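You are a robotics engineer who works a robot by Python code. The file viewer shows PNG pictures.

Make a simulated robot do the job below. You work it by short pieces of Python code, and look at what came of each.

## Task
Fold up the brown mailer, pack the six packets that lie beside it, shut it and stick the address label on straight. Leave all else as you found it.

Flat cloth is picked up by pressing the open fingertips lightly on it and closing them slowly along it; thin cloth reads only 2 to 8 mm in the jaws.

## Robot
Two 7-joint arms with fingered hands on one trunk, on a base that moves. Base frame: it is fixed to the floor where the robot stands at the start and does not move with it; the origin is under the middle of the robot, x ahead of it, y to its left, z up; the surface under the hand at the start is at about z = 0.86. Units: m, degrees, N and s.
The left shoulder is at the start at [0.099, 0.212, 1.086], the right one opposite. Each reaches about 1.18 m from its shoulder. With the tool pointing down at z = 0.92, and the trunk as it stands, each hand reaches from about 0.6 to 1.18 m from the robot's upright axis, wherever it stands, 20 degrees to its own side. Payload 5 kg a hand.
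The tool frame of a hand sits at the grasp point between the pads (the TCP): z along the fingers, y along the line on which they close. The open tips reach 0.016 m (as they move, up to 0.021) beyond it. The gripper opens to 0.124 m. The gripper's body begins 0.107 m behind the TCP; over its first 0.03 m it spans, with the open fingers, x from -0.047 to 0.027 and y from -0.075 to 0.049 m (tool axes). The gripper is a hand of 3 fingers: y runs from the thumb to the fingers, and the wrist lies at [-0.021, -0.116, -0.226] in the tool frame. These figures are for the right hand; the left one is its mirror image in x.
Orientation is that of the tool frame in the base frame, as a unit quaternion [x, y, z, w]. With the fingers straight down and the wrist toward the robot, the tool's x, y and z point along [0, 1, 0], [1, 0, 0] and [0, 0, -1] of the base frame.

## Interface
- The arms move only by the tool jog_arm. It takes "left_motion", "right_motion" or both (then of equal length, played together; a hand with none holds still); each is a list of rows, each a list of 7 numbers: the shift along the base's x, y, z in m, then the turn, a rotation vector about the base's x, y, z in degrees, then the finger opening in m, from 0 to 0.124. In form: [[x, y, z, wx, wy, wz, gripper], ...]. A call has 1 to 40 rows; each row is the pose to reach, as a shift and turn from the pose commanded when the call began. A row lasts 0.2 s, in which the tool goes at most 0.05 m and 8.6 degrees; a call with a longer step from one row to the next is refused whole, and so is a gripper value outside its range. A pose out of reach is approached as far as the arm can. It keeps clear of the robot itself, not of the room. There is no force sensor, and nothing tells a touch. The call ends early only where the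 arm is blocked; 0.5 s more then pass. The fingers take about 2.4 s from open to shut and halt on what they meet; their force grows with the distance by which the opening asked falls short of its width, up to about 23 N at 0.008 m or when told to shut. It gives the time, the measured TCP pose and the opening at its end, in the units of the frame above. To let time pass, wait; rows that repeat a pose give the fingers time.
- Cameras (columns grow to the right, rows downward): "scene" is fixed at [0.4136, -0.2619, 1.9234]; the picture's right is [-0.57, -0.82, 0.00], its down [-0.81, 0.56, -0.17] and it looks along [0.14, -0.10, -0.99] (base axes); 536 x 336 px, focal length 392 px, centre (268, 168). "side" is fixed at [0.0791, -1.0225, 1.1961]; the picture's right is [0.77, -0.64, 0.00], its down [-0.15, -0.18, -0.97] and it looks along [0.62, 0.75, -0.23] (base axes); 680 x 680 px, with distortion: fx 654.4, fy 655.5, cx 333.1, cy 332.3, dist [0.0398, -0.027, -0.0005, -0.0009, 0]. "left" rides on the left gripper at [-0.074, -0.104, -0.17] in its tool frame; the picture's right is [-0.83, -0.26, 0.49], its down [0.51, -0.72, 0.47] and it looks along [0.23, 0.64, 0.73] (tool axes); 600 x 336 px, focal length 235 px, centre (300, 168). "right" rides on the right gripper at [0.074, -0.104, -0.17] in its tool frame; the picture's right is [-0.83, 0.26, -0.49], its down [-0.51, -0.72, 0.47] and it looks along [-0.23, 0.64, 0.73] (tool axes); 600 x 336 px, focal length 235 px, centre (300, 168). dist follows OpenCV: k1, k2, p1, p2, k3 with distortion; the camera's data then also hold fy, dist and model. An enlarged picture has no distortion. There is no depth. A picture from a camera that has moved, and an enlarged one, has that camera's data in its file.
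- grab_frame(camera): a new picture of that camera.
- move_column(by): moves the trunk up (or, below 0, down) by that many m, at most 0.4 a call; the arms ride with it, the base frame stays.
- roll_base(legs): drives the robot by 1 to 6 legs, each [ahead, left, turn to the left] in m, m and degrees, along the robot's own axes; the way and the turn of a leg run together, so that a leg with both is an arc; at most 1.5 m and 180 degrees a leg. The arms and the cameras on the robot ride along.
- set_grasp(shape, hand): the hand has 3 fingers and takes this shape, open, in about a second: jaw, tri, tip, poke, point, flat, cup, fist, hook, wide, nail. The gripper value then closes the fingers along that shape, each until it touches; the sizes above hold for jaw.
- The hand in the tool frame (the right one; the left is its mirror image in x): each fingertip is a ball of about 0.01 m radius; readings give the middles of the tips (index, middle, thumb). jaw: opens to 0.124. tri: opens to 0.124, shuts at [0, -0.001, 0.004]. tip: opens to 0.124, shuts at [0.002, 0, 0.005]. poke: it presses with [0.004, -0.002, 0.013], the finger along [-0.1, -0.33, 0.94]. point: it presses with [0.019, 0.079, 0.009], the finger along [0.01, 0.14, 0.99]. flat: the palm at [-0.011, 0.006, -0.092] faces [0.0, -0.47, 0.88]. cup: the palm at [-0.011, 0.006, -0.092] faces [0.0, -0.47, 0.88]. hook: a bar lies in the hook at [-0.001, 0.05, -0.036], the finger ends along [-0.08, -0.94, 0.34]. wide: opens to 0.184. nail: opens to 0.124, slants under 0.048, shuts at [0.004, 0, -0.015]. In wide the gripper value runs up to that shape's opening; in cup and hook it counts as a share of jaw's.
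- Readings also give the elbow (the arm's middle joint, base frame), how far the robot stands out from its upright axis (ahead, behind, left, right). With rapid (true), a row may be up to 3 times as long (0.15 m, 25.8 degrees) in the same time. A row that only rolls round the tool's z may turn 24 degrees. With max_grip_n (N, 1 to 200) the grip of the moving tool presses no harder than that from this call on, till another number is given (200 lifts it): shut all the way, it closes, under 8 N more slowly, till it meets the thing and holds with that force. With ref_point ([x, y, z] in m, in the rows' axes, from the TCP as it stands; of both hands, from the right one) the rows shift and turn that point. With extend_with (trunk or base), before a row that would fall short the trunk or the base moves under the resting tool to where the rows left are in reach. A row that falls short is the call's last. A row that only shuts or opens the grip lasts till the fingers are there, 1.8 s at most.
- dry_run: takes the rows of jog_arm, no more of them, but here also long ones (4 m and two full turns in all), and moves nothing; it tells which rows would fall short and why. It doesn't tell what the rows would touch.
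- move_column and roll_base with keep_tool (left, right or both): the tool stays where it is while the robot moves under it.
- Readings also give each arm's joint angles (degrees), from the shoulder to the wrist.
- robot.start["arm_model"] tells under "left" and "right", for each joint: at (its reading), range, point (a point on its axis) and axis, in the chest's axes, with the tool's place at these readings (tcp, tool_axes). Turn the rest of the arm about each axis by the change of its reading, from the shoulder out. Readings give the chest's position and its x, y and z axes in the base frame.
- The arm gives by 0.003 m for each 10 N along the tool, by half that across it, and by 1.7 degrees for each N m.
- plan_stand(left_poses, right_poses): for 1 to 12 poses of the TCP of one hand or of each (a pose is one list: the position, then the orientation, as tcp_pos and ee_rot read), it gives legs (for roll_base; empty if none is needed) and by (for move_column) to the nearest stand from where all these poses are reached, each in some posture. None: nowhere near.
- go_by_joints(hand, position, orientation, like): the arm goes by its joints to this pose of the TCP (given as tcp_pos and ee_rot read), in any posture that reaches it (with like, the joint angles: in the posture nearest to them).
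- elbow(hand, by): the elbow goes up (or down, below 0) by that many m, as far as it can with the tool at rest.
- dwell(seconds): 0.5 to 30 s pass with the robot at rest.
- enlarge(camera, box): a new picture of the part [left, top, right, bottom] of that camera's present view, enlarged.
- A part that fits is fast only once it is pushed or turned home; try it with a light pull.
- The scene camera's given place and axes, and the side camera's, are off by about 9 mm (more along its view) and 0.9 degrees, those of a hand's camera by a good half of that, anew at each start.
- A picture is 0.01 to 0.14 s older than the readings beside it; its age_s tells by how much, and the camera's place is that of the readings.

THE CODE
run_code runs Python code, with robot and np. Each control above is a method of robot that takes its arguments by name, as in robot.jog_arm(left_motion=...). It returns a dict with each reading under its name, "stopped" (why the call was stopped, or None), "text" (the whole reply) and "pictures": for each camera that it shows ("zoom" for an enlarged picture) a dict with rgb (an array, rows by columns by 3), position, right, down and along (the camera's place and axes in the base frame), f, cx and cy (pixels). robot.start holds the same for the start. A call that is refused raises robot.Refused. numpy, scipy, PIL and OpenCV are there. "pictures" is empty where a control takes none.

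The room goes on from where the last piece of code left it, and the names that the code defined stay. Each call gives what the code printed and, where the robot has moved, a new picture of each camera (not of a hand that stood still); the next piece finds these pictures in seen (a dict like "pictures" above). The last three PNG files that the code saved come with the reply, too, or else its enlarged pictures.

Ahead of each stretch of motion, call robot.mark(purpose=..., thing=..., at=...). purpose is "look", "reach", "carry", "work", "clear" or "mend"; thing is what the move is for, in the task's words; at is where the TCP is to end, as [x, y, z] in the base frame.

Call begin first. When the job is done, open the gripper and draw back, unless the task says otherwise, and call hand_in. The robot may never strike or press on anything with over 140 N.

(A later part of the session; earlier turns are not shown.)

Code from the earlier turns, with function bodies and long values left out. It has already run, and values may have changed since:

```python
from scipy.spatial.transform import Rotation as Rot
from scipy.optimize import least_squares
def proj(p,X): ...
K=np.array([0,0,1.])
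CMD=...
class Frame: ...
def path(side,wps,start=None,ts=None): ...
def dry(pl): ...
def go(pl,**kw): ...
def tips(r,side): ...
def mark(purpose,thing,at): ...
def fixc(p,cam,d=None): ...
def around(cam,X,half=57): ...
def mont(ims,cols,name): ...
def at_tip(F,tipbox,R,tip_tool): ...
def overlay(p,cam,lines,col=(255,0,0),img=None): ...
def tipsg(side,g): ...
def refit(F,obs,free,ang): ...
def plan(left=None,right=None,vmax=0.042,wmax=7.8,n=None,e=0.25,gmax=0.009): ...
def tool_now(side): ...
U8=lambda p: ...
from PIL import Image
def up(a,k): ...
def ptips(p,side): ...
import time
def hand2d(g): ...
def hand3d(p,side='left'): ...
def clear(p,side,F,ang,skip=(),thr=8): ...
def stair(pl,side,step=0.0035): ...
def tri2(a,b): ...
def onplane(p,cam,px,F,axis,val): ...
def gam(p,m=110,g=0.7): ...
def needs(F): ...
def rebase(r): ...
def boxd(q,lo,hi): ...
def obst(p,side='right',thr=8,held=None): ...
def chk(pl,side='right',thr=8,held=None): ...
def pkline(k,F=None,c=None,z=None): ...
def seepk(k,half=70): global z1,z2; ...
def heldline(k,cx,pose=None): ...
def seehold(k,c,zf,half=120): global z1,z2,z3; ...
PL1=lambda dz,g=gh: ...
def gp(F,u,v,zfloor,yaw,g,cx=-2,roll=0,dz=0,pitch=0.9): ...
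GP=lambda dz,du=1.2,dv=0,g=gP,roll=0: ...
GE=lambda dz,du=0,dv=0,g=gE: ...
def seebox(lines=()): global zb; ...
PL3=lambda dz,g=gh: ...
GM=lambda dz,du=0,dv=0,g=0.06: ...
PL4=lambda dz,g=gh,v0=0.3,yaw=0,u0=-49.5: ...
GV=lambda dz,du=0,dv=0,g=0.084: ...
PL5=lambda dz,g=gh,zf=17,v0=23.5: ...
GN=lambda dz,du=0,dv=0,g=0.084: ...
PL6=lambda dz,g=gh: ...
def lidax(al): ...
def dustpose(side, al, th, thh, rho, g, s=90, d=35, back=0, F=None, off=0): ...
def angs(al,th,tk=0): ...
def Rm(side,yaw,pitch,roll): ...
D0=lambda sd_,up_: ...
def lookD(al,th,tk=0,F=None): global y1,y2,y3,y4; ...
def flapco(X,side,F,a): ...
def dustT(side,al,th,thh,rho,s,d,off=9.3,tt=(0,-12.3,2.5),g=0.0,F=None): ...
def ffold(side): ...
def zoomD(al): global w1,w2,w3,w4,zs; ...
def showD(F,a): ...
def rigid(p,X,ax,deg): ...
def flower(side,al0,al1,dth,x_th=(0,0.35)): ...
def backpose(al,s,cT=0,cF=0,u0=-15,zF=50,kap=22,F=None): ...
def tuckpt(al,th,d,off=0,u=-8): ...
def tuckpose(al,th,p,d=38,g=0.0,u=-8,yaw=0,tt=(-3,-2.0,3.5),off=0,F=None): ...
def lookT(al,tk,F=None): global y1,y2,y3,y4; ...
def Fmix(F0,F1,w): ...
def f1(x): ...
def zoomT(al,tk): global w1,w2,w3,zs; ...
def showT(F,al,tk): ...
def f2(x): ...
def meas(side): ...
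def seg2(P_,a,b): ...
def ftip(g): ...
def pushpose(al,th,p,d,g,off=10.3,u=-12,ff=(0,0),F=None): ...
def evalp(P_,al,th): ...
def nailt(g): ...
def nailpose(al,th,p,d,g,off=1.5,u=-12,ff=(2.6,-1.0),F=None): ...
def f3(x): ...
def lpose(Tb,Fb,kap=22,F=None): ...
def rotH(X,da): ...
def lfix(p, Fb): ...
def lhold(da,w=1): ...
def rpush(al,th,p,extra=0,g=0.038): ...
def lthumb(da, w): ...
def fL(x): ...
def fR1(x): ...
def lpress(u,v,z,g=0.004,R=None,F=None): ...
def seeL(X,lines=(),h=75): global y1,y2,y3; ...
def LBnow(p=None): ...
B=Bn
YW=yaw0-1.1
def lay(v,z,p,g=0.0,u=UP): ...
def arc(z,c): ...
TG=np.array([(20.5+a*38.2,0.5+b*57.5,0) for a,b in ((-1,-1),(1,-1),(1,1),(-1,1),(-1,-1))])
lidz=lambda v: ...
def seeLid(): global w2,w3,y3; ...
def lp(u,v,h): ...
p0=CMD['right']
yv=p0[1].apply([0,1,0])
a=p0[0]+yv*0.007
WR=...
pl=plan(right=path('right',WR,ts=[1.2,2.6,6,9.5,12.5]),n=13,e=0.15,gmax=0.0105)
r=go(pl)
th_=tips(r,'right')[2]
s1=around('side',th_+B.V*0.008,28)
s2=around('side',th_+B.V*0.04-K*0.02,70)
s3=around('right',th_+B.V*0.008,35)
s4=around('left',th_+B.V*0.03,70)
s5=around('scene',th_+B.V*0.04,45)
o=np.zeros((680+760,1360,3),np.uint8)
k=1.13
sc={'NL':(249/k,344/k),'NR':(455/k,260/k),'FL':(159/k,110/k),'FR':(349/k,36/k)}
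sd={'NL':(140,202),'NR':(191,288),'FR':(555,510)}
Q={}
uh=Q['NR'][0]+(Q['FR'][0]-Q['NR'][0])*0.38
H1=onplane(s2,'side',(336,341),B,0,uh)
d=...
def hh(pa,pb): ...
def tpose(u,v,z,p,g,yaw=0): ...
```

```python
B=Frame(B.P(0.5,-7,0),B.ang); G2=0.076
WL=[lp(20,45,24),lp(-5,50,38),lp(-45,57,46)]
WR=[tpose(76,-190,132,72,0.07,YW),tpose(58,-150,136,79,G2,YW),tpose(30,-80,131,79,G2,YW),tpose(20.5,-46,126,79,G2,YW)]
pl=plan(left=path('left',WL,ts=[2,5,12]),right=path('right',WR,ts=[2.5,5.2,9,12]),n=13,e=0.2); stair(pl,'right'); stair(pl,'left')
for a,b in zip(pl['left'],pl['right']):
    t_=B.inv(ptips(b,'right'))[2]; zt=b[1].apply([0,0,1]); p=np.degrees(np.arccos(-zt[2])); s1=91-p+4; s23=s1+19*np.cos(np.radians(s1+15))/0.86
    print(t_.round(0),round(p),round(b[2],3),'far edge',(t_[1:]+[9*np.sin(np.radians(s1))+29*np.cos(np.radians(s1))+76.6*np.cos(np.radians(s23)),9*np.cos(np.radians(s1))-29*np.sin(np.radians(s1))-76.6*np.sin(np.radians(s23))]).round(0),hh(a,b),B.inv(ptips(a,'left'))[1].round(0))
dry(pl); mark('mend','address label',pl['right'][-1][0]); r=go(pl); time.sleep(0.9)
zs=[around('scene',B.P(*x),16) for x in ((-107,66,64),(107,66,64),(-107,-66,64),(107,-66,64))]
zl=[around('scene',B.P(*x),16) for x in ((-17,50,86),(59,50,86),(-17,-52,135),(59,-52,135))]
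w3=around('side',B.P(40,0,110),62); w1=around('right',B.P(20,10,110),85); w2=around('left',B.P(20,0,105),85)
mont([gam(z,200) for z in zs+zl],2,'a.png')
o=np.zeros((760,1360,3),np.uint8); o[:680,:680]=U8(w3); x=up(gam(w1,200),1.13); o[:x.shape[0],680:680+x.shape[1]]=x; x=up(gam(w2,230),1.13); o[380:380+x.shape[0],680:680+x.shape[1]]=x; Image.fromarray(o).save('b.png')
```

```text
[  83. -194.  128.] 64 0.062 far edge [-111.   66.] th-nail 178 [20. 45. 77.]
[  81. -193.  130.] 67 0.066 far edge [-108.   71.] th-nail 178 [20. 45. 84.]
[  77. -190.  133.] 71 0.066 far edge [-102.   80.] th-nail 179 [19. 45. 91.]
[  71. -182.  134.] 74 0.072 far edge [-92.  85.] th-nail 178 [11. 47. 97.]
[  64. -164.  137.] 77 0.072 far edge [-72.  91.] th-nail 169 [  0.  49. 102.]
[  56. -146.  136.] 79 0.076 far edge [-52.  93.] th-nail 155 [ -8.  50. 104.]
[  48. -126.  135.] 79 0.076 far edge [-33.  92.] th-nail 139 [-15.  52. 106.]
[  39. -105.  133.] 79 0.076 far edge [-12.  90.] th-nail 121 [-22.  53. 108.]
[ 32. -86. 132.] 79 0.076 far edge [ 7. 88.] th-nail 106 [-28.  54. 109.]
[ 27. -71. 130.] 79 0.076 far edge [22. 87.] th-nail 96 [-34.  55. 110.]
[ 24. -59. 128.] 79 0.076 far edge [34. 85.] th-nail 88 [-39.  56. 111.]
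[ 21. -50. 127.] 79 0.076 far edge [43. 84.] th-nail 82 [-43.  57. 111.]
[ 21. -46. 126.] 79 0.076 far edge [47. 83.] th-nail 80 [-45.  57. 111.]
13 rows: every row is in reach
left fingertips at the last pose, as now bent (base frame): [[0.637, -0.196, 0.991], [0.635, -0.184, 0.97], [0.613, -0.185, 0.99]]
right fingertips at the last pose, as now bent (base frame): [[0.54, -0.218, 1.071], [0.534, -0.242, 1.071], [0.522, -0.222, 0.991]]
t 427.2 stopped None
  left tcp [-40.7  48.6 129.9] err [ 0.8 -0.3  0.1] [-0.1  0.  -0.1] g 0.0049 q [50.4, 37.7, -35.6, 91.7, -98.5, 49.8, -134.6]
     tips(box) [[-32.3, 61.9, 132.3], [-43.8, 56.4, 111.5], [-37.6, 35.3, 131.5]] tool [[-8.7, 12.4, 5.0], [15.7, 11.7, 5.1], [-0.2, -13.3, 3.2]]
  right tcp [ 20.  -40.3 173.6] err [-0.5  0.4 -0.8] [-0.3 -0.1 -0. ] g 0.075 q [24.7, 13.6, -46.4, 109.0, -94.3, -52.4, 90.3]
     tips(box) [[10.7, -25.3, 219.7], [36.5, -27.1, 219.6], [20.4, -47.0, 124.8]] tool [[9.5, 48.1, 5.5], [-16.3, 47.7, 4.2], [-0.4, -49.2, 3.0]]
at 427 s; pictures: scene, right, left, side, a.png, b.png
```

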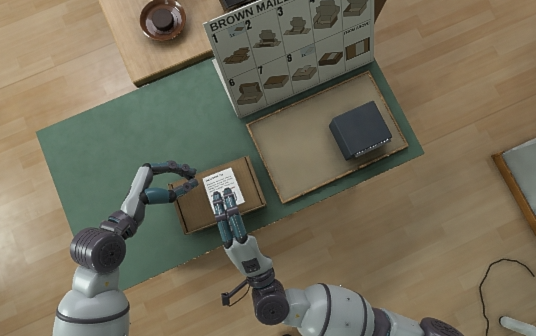

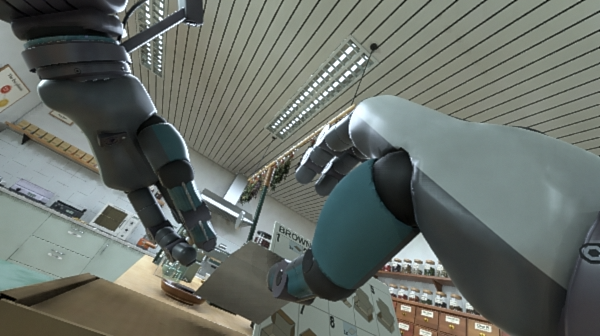

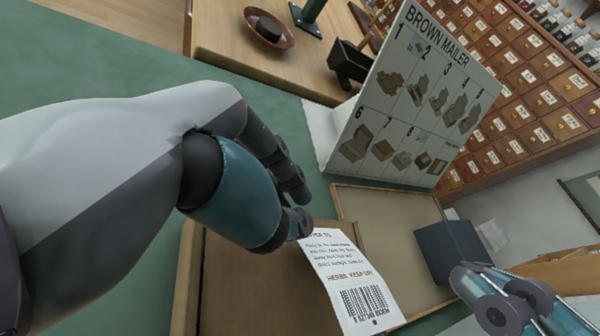

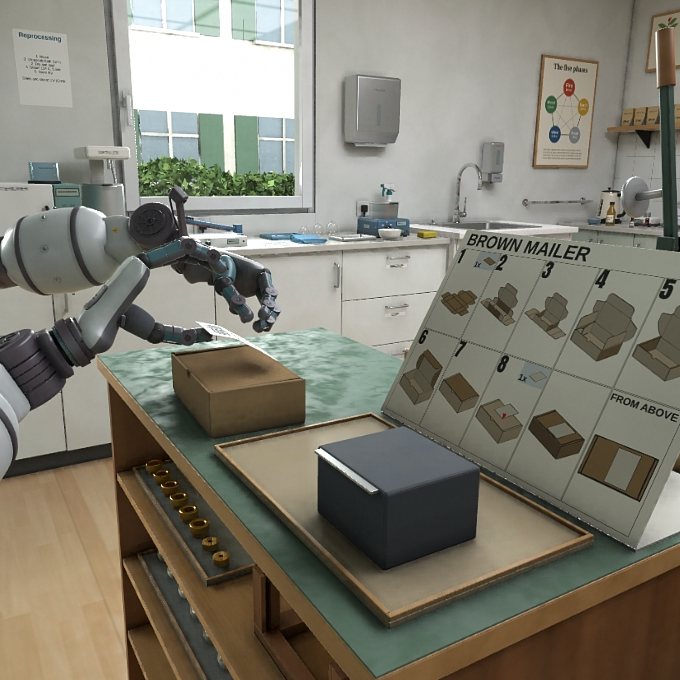

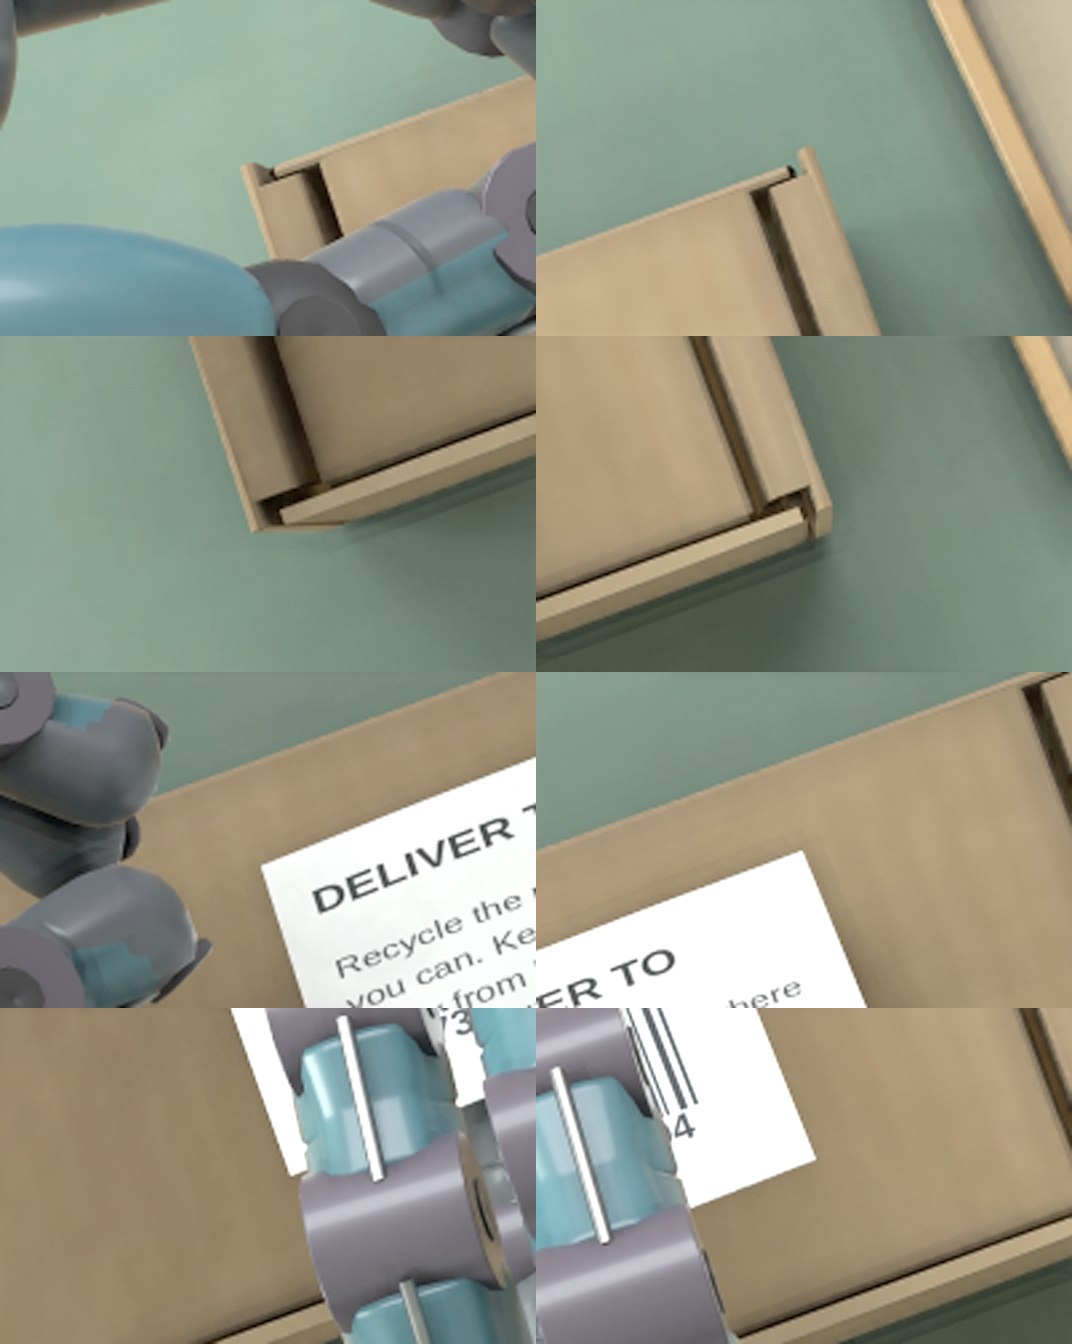

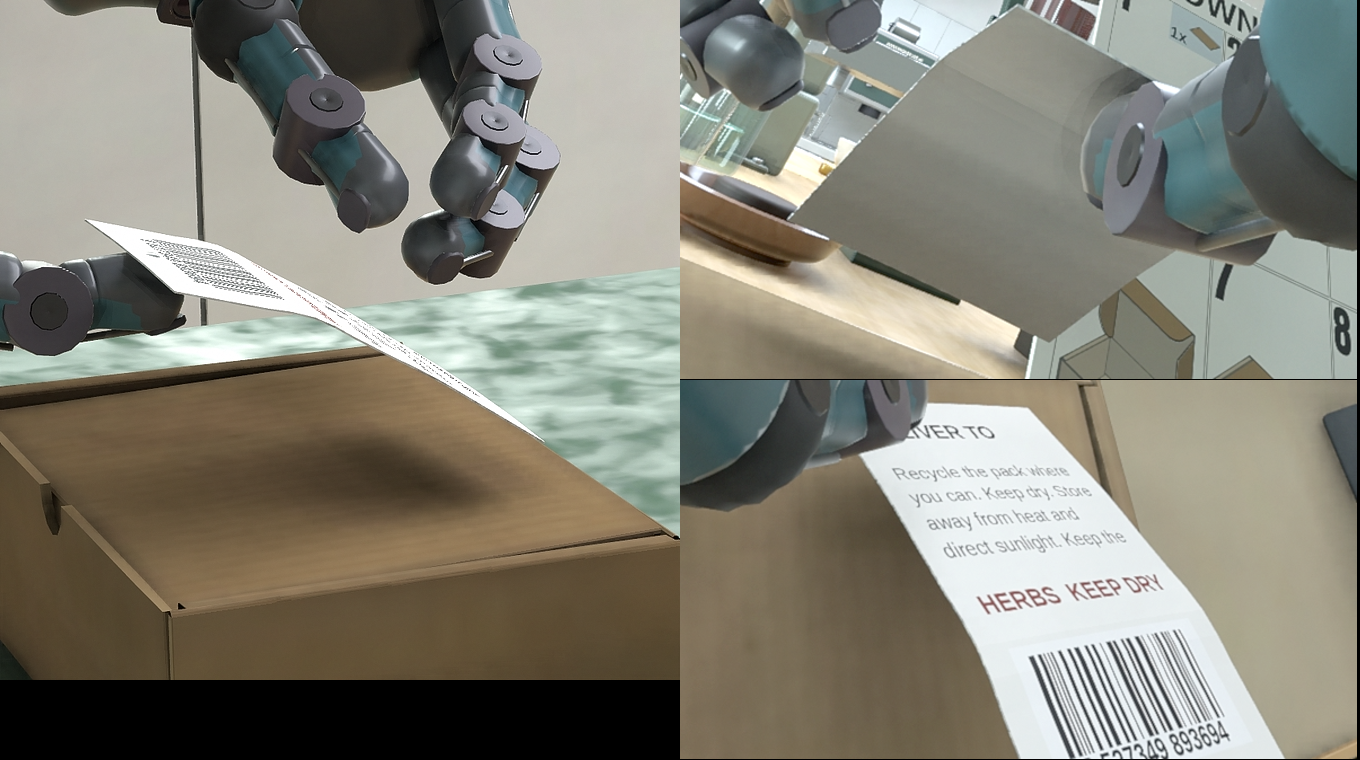

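```python
obs=[('scene',zs[0],'outL',(-172.8,68.3),0,(241,165)),('scene',zs[1],'outR',(172.8,68.3),0,(812-536,147)),('scene',zs[2],'outL',(-172.8,-68.3),0,(249,531-336)),('scene',zs[3],'outR',(172.8,-68.3),0,(831-536,505-336))]
Bn,An=refit(B,obs,['lid'],angs(0,90,90)); k=1.13
def labpts(x):
    # x: hinge1 middle (3), yaw, roll, s1, s2, s3
    R=Rot.from_euler('ZY',[x[3],x[4]],degrees=True); L=38.3; d=lambda s:np.array([0,np.cos(np.radians(s)),-np.sin(np.radians(s))])*L
    c={'N':-d(x[5]),'H':np.zeros(3),'G':d(x[6]),'F':d(x[6])+d(x[7])}
    return {a+s:x[:3]+R.apply(v+[sg*38.2,0,0]) for a,v in c.items() for s,sg in (('L',-1),('R',1))}
LO=[('scene',zl[0],'FL',(261,193)),('scene',zl[1],'FR',(267,178)),('scene',zl[2],'NL',(290,167)),('scene',zl[3],'NR',(280,152)),
 ('side',w3,'NL',(84,219)),('side',w3,'NR',(170,292)),('side',w3,'HR',(318,317)),('side',w3,'FR',(544,441)),
 ('right',w1,'NL',(342/k,6/k)),('right',w1,'HL',(260/k,59/k)),('right',w1,'FL',(108/k,220/k)),('right',w1,'FR',(371/k,340/k)),
 ('left',w2,'FR',(349/k,28/k)),('left',w2,'HR',(523/k,230/k)),('left',w2,'HL',(287/k,253/k))]
def fitlab(LO,x0,F):
    def f(y):
        P_=labpts(y[:8]); off={'scene':np.zeros(3),'side':y[8:11],'right':y[11:14],'left':y[14:17]}; o=[]
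        for cam,p,n_,px in LO:
            q_=fixc(p,cam); X=F.P(P_[n_]+off[cam]); o+=list((proj(q_,X)[0]-px)*((X-q_['position'])@q_['along'])/p['f']*1000)
        return np.r_[o,y[8:]*0.3,(y[7]-y[6]-3)*0.3]
    s=least_squares(f,np.r_[x0,np.zeros(9)]); print(s.x.round(1),'res',s.fun[:2*len(LO)].round(1)); return s.x[:8]
xl=fitlab(LO,[20,-18,124,1,2,16,33,36],Bn); print({a:b.round(1).tolist() for a,b in labpts(xl).items()}); print(Bn.inv(ptips(CMD['right'],'right'))[2].round(1))
```

```text
{'lid': 88.2} tilt [-0.7  1.9 -0.  -0.  -0.   0. ] res [-0.3  0.2  0.2 -0.1  0.  -0.1  0.1  0.1]
at T [398.5 123.1   0. ] -4.03
[ 22.2 -15.4 124.4   1.4   1.9  16.   31.7  35.3  -0.4  -1.4  -0.4   1.    1.1   1.1   0.4  -0.9   0.6] res [ 0.1 -0.9  0.2 -0.7 -0.1  0.8 -0.1  0.9  0.   0.2  0.7 -0.4 -1.  -0.4  0.4  0.5 -0.8 -0.6  0.2 -0.4  0.5  0.4  0.1  0.6 -0.8 -0.6 -0.5 -1.1  1.3  1.7]
{'NL': [-14.7, -53.2, 136.2], 'NR': [61.6, -51.3, 133.7], 'HL': [-16.0, -16.4, 125.6], 'HR': [60.4, -14.5, 123.1], 'GL': [-17.4, 16.2, 105.5], 'GR': [58.9, 18.1, 103.0], 'FL': [-18.9, 47.4, 83.4], 'FR': [57.4, 49.3, 80.9]}
[ 21.1 -48.  126. ]
at 427 s; pictures: none, as the robot has not moved
```

```python
B=Bn; RB=Rot.from_matrix(B.M); p0=CMD['right']
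L1R=RB*Rot.from_euler('ZYX',[xl[3],xl[4],-xl[5]],degrees=True); L1P=B.P(xl[:3]); relR=L1R.inv()*p0[1]; relP=L1R.inv().apply(p0[0]-L1P)
def hpose(v,z,s1,u=20.5,g=None): R=RB*Rot.from_euler('X',-s1,degrees=True); return (B.P(u,v,z)+R.apply(relP),R*relR,g or G2)
def harc(z,c=76.25): return 57.8-np.sqrt(c*c-(z-66.6)**2)
zE=lidz(-18.7)+0.3+0.8
WR=[hpose(-7.5,116,16),hpose(harc(108.6),108.6,16)]+[hpose(harc(z,c),z,s) for z,s,c in ((98,22,76.2),(87,30,76.1),(76,40,76.1),(69,47,76.3),(zE,52,76.5))]
pl=plan(right=path('right',WR,ts=[2.2,3.8,6,8.2,10.5,12.4,14]),n=15,e=0.18,wmax=5)
for p in pl['right']: print(B.inv(p[0]-(p[1]*relR.inv()).apply(relP)).round(1),B.inv(ptips(p,'right'))[2].round(0),clear(p,'right',B,angs(-1.75,90,90),thr=12),hh(CMD['left'],p))
dry(pl); mark('carry','address label',pl['right'][-1][0]); r=go(pl); time.sleep(0.7); seeLid()
zl=[around('scene',B.P(*x),16) for x in ((-17,56,67),(59,56,67),(-17,-25,74),(59,-25,74))]; mont([overlay(z,'scene',[B.P(TG)],img=gam(z,200)) for z in zl],2,'a.png')
```

```text
[ 21.4 -13.2 122.8] [ 20. -46. 124.] [] th-nail 78
[ 20.4  -9.8 119.7] [ 19. -42. 121.] [] th-nail 75
[ 20.5  -7.3 115.5] [ 19. -40. 117.] [] th-nail 74
[ 20.5  -6.  110.5] [ 19. -39. 112.] [] th-nail 74
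[ 20.5  -7.4 105.5] [ 19. -40. 108.] [] th-ix 74
[ 20.5 -10.2 100.6] [ 19. -42. 105.] [] th-ix 70
[ 20.5 -13.   95.5] [ 19. -45. 101.] [] th-ix 66
[ 20.5 -14.7  90.3] [ 19. -46.  98.] [] th-ix 61
[ 20.5 -16.1  85.2] [ 19. -47.  95.] [] th-ix 56
[ 20.5 -17.   80.1] [ 19. -47.  93.] [] th-ix 50
[ 20.5 -17.8  75.4] [ 19. -47.  90.] [] th-ix 44
[ 20.5 -18.1  71.4] [ 19. -46.  88.] [] th-ix 39
[ 20.5 -18.5  68.1] [ 19. -45.  87.] [] th-ix 34
[ 20.5 -18.6  66. ] [ 19. -44.  86.] [] th-ix 32
[ 20.5 -18.7  65. ] [ 19. -44.  85.] [] th-ix 30
15 rows: every row is in reach
right fingertips at the last pose, as now bent (base frame): [[0.597, -0.226, 1.008], [0.591, -0.251, 1.009], [0.523, -0.22, 0.943]]
t 430.6 stopped None
  left tcp [-39.9  46.4 129.4] err [ 0.9 -0.5 -0.4] [-0.1  0.  -0.1] g 0.0049 q [50.4, 37.7, -35.6, 91.7, -98.5, 49.8, -134.6]
     tips(box) [[-31.6, 59.8, 131.8], [-43.1, 54.2, 111.0], [-36.8, 33.2, 131.0]] tool [[-8.7, 12.4, 5.0], [15.7, 11.7, 5.1], [-0.2, -13.3, 3.2]]
  right tcp [ 17.5 -11.1 120.1] err [ 0.3  0.2 -1.3] [ 0.1  0.  -0.1] g 0.0783 q [33.9, 12.8, -46.2, 113.9, -41.9, -68.4, 54.0]
     tips(box) [[7.2, 27.9, 148.4], [32.9, 26.3, 150.4], [19.4, -45.1, 83.4]] tool [[9.5, 48.1, 5.5], [-16.3, 47.7, 4.2], [-0.6, -49.9, 3.6]]
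at 431 s; pictures: scene, right, side, b.png, a.png
```

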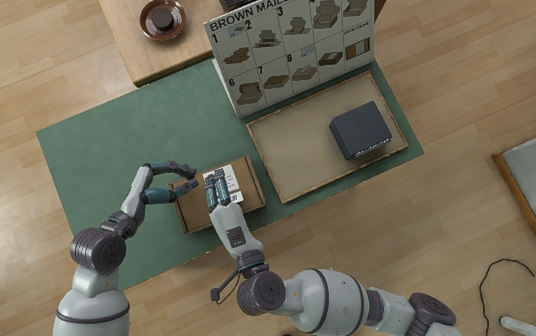

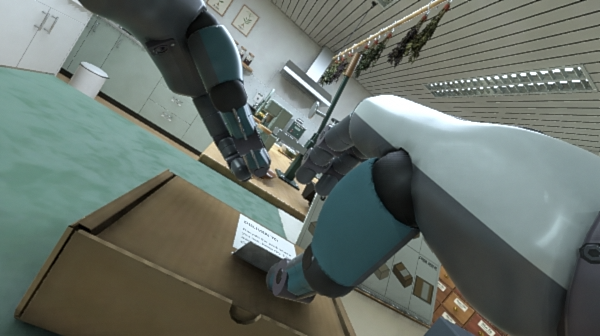

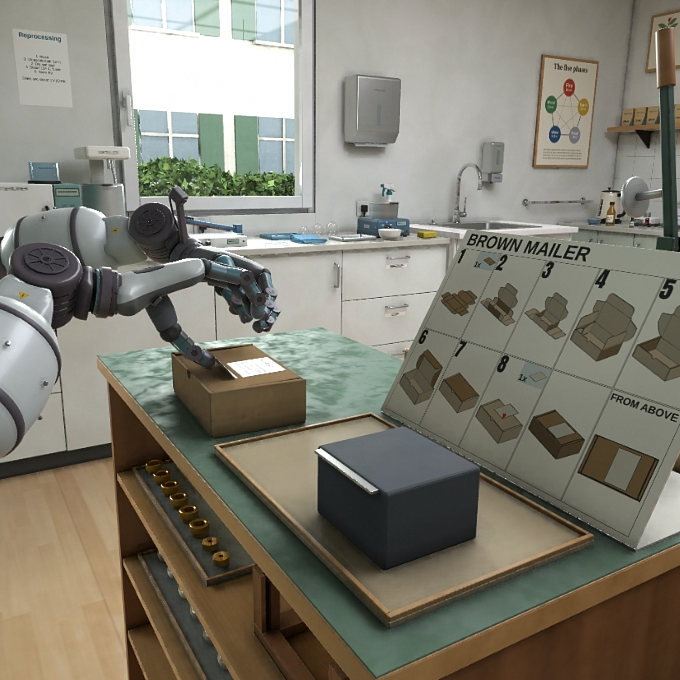

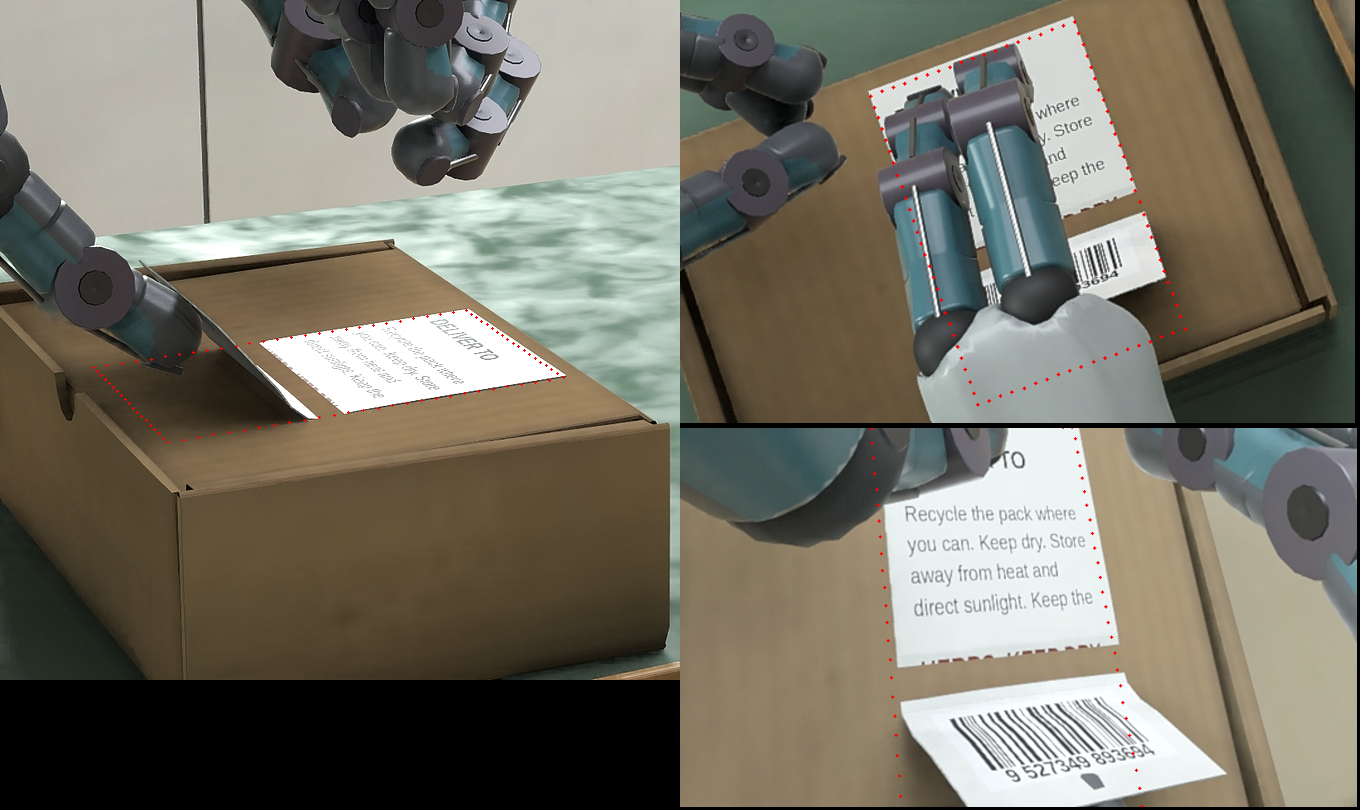

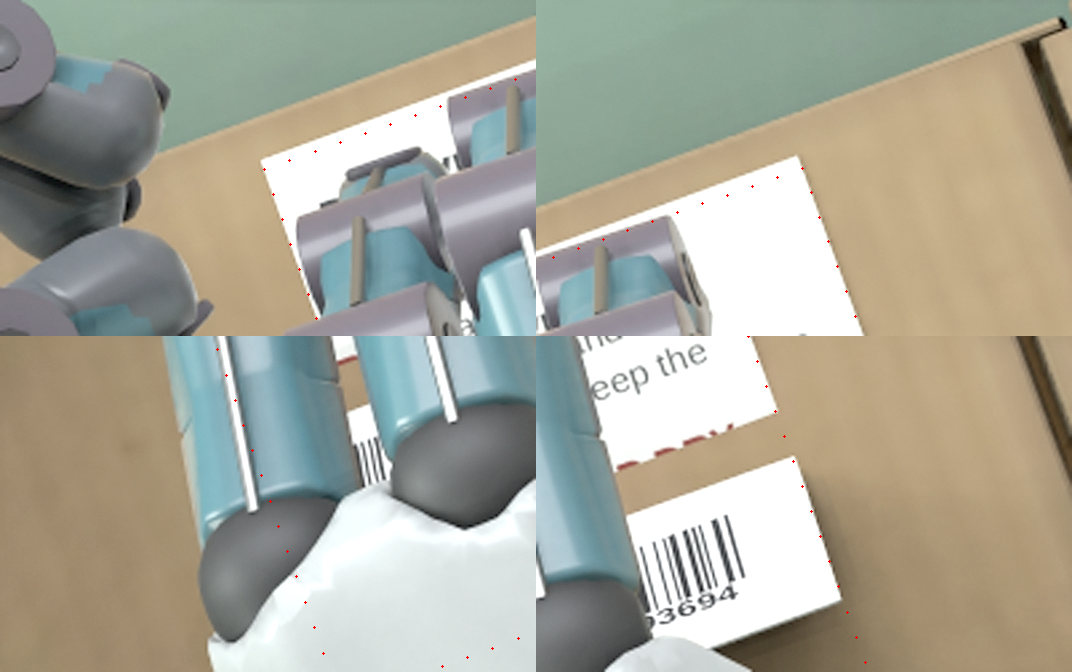

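```python
WL=[lp(-18,47,24),lp(14,40,18),lp(18,39,8.4),lp(18,39,8.4),lp(16,34,15.5),lp(12,14,15.5),lp(11,8,8.4)]
pl=plan(left=path('left',WL,ts=[2.2,4.6,6.6,8.4,9.8,11.6,13.6]),n=15,e=0.08)
for p in pl['left']: print(B.inv(ptips(p,'left'))[1].round(0),hh(p,CMD['right']),end='; ')
dry(pl); mark('work','address label',pl['left'][-1][0]); r=go(pl); time.sleep(0.7); seeLid()
```

```text
[-37.  52. 103.] th-ix 28; [-26.  49.  93.] th-ix 27; [-13.  46.  88.] th-ix 24; [ 2. 42. 86.] th-ix 21; [13. 40. 83.] th-ix 18; [16. 39. 79.] th-ix 21; [18. 39. 74.] th-ix 24; [18. 39. 73.] th-ix 24; [18. 39. 73.] th-ix 24; [17. 37. 77.] th-ix 23; [15. 31. 80.] th-ix 25; [13. 19. 80.] th-th 22; [12. 12. 79.] th-th 16; [11.  9. 76.] th-th 12; [11.  8. 72.] th-th 10; 15 rows: every row is in reach
left fingertips at the last pose, as now bent (base frame): [[0.578, -0.239, 0.952], [0.576, -0.226, 0.931], [0.555, -0.227, 0.951]]
t 434.1 stopped None
  left tcp [15.4 -0.4 94.7] err [ 0.9 -0.3  4. ] [ 0.4 -0.  -0.1] g 0.0054 q [45.1, 36.8, -37.8, 98.4, -106.6, 45.2, -128.4]
     tips(box) [[23.8, 12.9, 97.2], [12.3, 7.6, 76.4], [18.5, -13.6, 96.2]] tool [[-8.7, 12.4, 5.0], [15.7, 11.7, 5.1], [-0.2, -13.3, 3.2]]
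  right tcp [ 17.6 -11.5 120.5] err [ 0.4 -0.2 -0.9] [ 0.1  0.1 -0. ] g 0.0756 q [33.9, 12.8, -46.2, 113.8, -42.0, -68.3, 54.1]
     tips(box) [[7.3, 27.5, 148.9], [33.0, 25.9, 150.8], [18.0, -47.1, 83.4]] tool [[9.5, 48.1, 5.5], [-16.3, 47.7, 4.2], [0.9, -51.3, 2.7]]
at 434 s; pictures: scene, left, side, b.png
```

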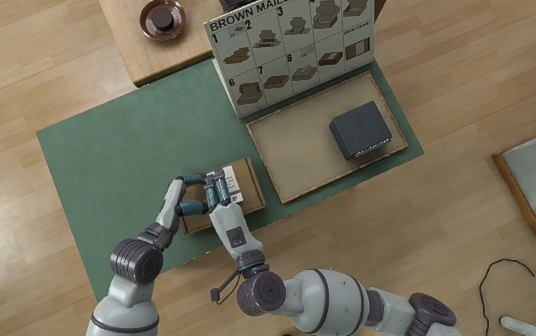

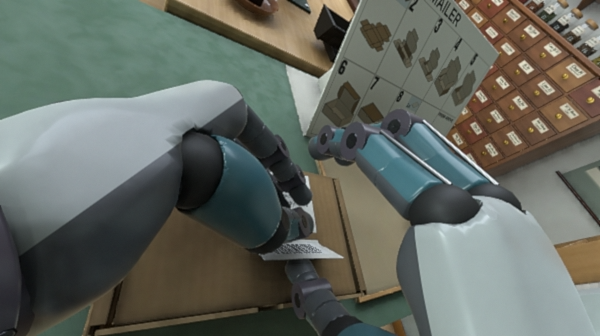

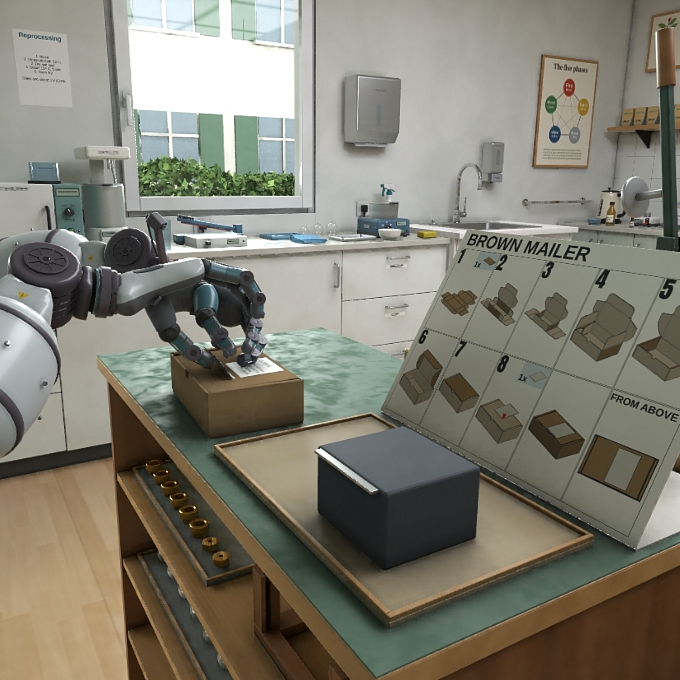

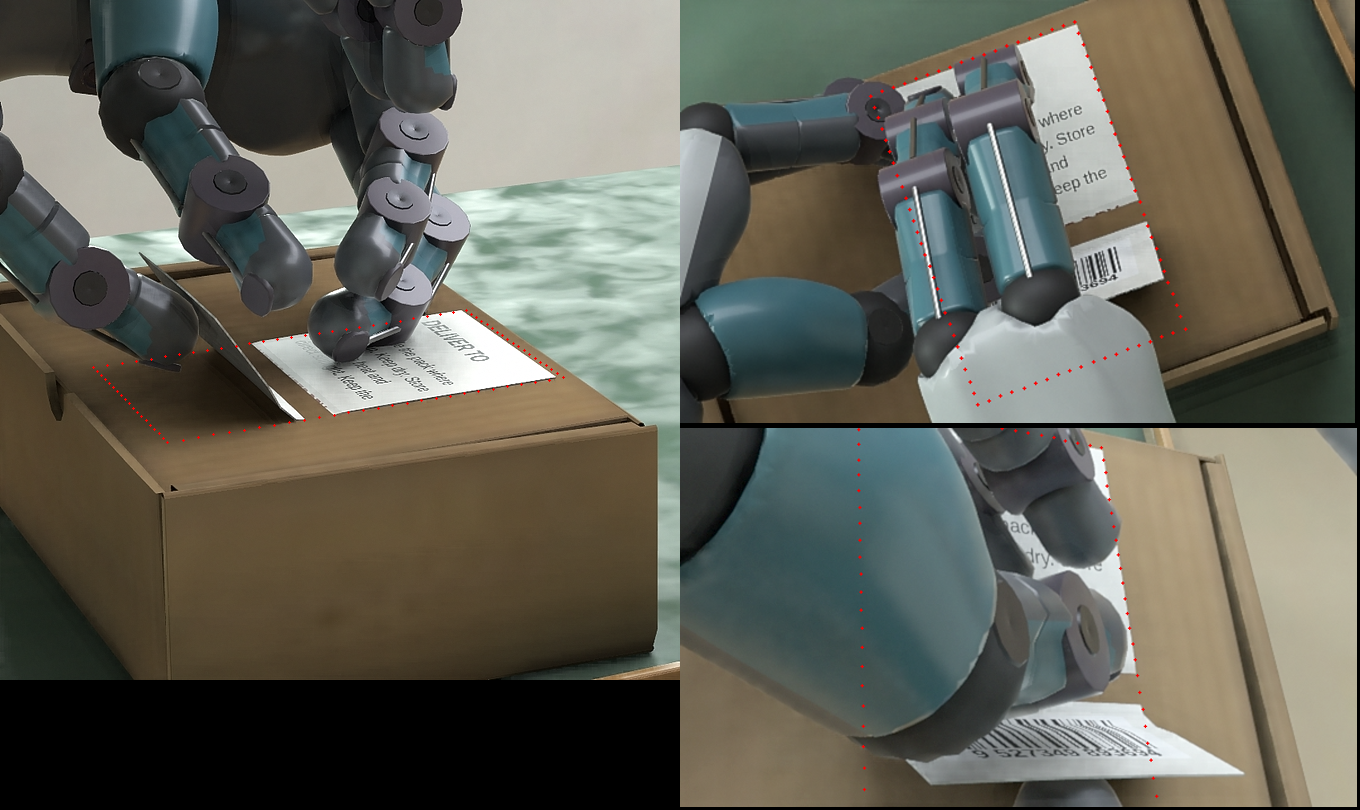

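```python
Bp=B; B=Frame(B.P(0,-4,0),B.ang-0.3)
p0=CMD['right']; W=(p0[0]-B.V*0.0095-K*0.005,p0[1],G2)
pl=plan(right=path('right',[W]),n=5,e=0.2); print(clear(W,'right',B,angs(-1.75,90,90),thr=12))
mark('clear','address label',W[0]); r=go(pl); time.sleep(0.7); tool_now('right'); seeLid()
s1=around('side',B.P(35,-35,80),26); s3=around('right',B.P(10,-28,75),45); o=np.zeros((680,1360,3),np.uint8); o[:,:680]=gam(s1,170); x=up(gam(s3,200),1.13); o[:x.shape[0],680:680+x.shape[1]]=x; Image.fromarray(o).save('a.png')
```

```text
['th-front 11', 'th-lid 8']
t 435.4 stopped None
  left tcp [15.3  3.6 94.6] err [ 0.9 -0.4  3.9] [ 0.5 -0.1 -0.1] g 0.0048 q [45.1, 36.8, -37.8, 98.5, -106.6, 45.2, -128.4]
     tips(box) [[23.6, 16.9, 97.1], [12.2, 11.5, 76.3], [18.5, -9.7, 96.1]] tool [[-8.7, 12.4, 5.0], [15.7, 11.7, 5.1], [-0.2, -13.3, 3.2]]
  right tcp [ 17.4 -15.8 116.2] err [ 0.1  0.9 -0.2] [ 0.1  0.1 -0. ] g 0.0746 q [32.9, 13.0, -46.5, 114.5, -42.9, -68.3, 54.3]
     tips(box) [[6.9, 23.1, 144.6], [32.6, 21.7, 146.5], [19.0, -49.8, 80.4]] tool [[9.5, 48.1, 5.5], [-16.3, 47.7, 4.2], [-0.2, -49.3, 2.9]]
[[10.0, 48.0, 6.0], [-15.0, 48.0, 5.0], [0.0, -48.0, 4.0]] 0.076 [[7.0, 23.0, 145.0], [32.0, 22.0, 146.0], [18.0, -50.0, 81.0]]
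at 435 s; pictures: scene, right, side, b.png, a.png
```

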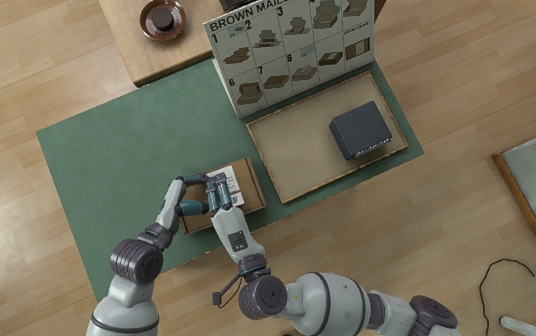

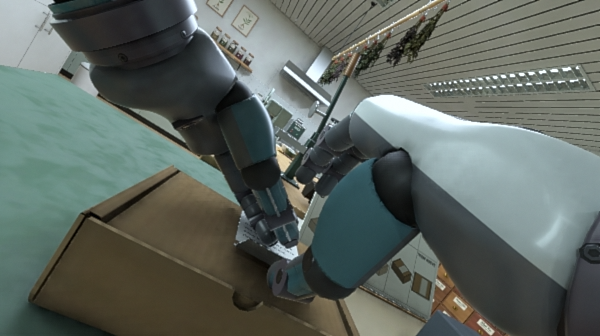

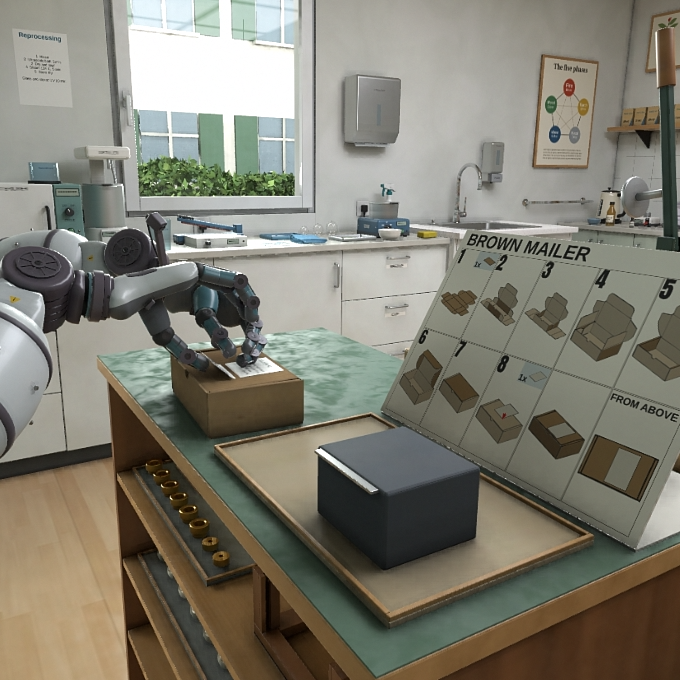

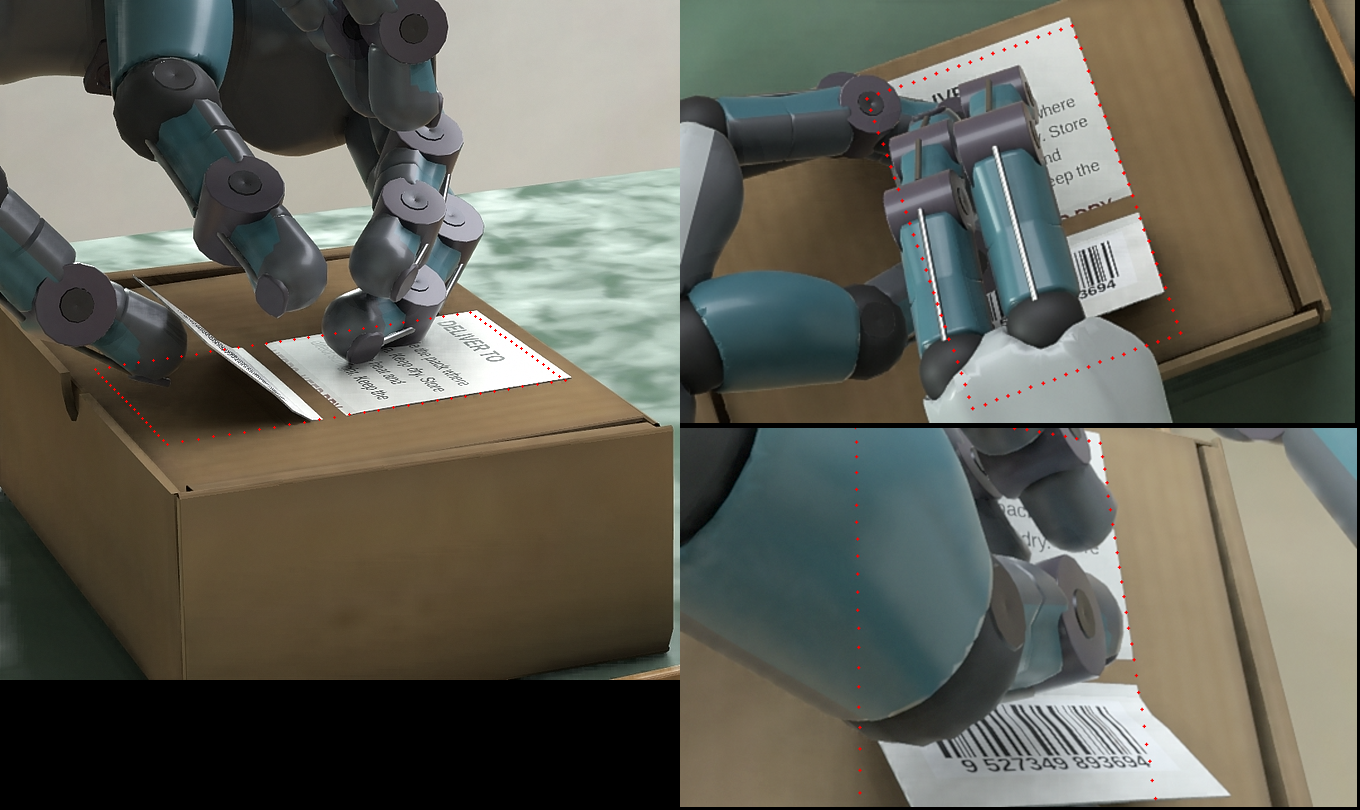

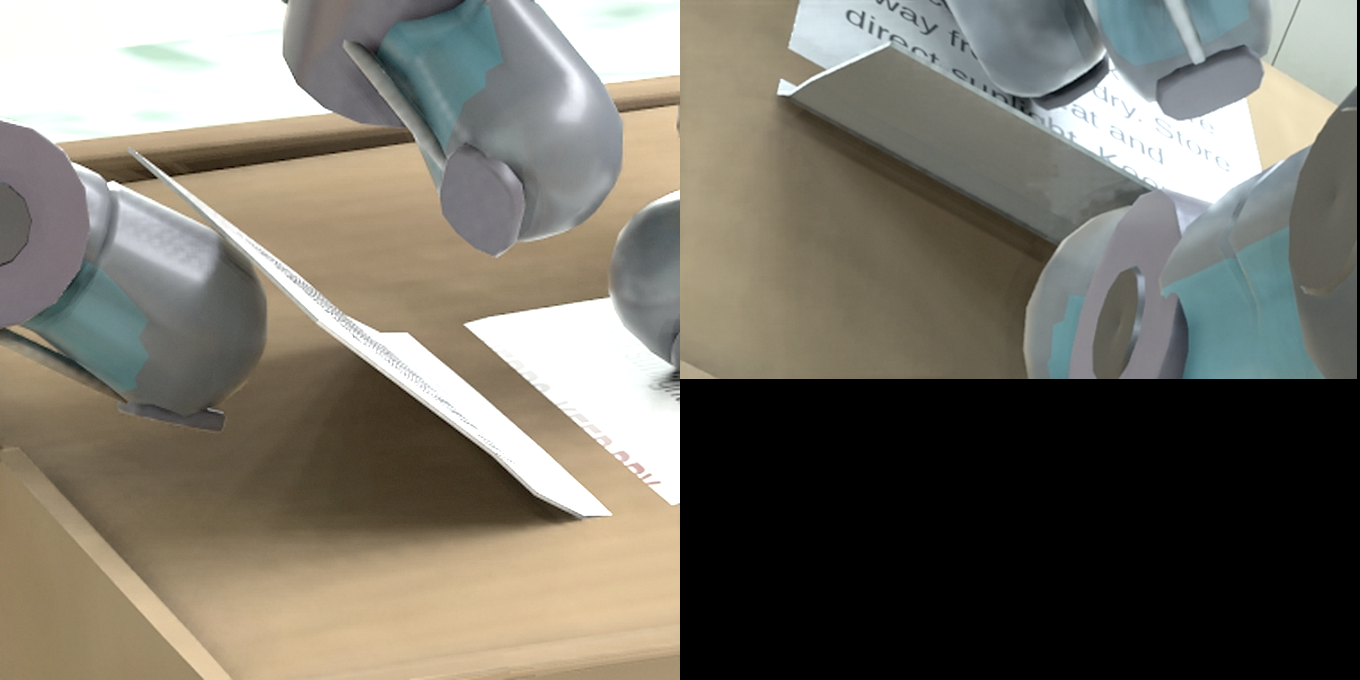

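```python
p0=CMD['right']; W=(p0[0]-B.V*0.025+K*0.0005,p0[1],G2)
pl=plan(right=path('right',[W]),n=7,e=0.2); print([clear(p,'right',B,angs(-1.75,90,90),thr=6) for p in pl['right']])
r=go(pl); time.sleep(0.8); tool_now('right'); seeLid()
s1=around('side',B.P(35,-45,78),30); s3=around('right',B.P(10,-38,70),50); o=np.zeros((680,1360,3),np.uint8); o[:,:680]=gam(s1,170); x=up(gam(s3,200),1.13); o[:x.shape[0],680:680+x.shape[1]]=x; Image.fromarray(o).save('a.png')
```

```text
[[], [], [], [], [], [], []]
t 437.1 stopped None
  left tcp [15.4  3.5 94.6] err [ 0.9 -0.5  3.9] [ 0.4 -0.  -0.1] g 0.0048 q [45.1, 36.8, -37.8, 98.5, -106.6, 45.2, -128.4]
     tips(box) [[23.7, 16.8, 97.1], [12.2, 11.4, 76.3], [18.5, -9.8, 96.1]] tool [[-8.7, 12.4, 5.0], [15.7, 11.7, 5.1], [-0.2, -13.3, 3.2]]
  right tcp [ 17.2 -41.4 116.4] err [-0.1  0.3 -0.5] [ 0.1  0.1 -0. ] g 0.0746 q [30.7, 13.0, -47.2, 117.2, -44.6, -69.5, 53.8]
     tips(box) [[6.7, -2.5, 144.8], [32.4, -3.9, 146.7], [18.8, -75.4, 80.6]] tool [[9.5, 48.1, 5.5], [-16.3, 47.7, 4.2], [-0.2, -49.3, 2.9]]
[[9.0, 48.0, 5.0], [-15.0, 48.0, 5.0], [0.0, -49.0, 3.0]] 0.076 [[7.0, -3.0, 146.0], [32.0, -3.0, 147.0], [19.0, -75.0, 82.0]]
at 437 s; pictures: scene, right, side, b.png, a.png
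```

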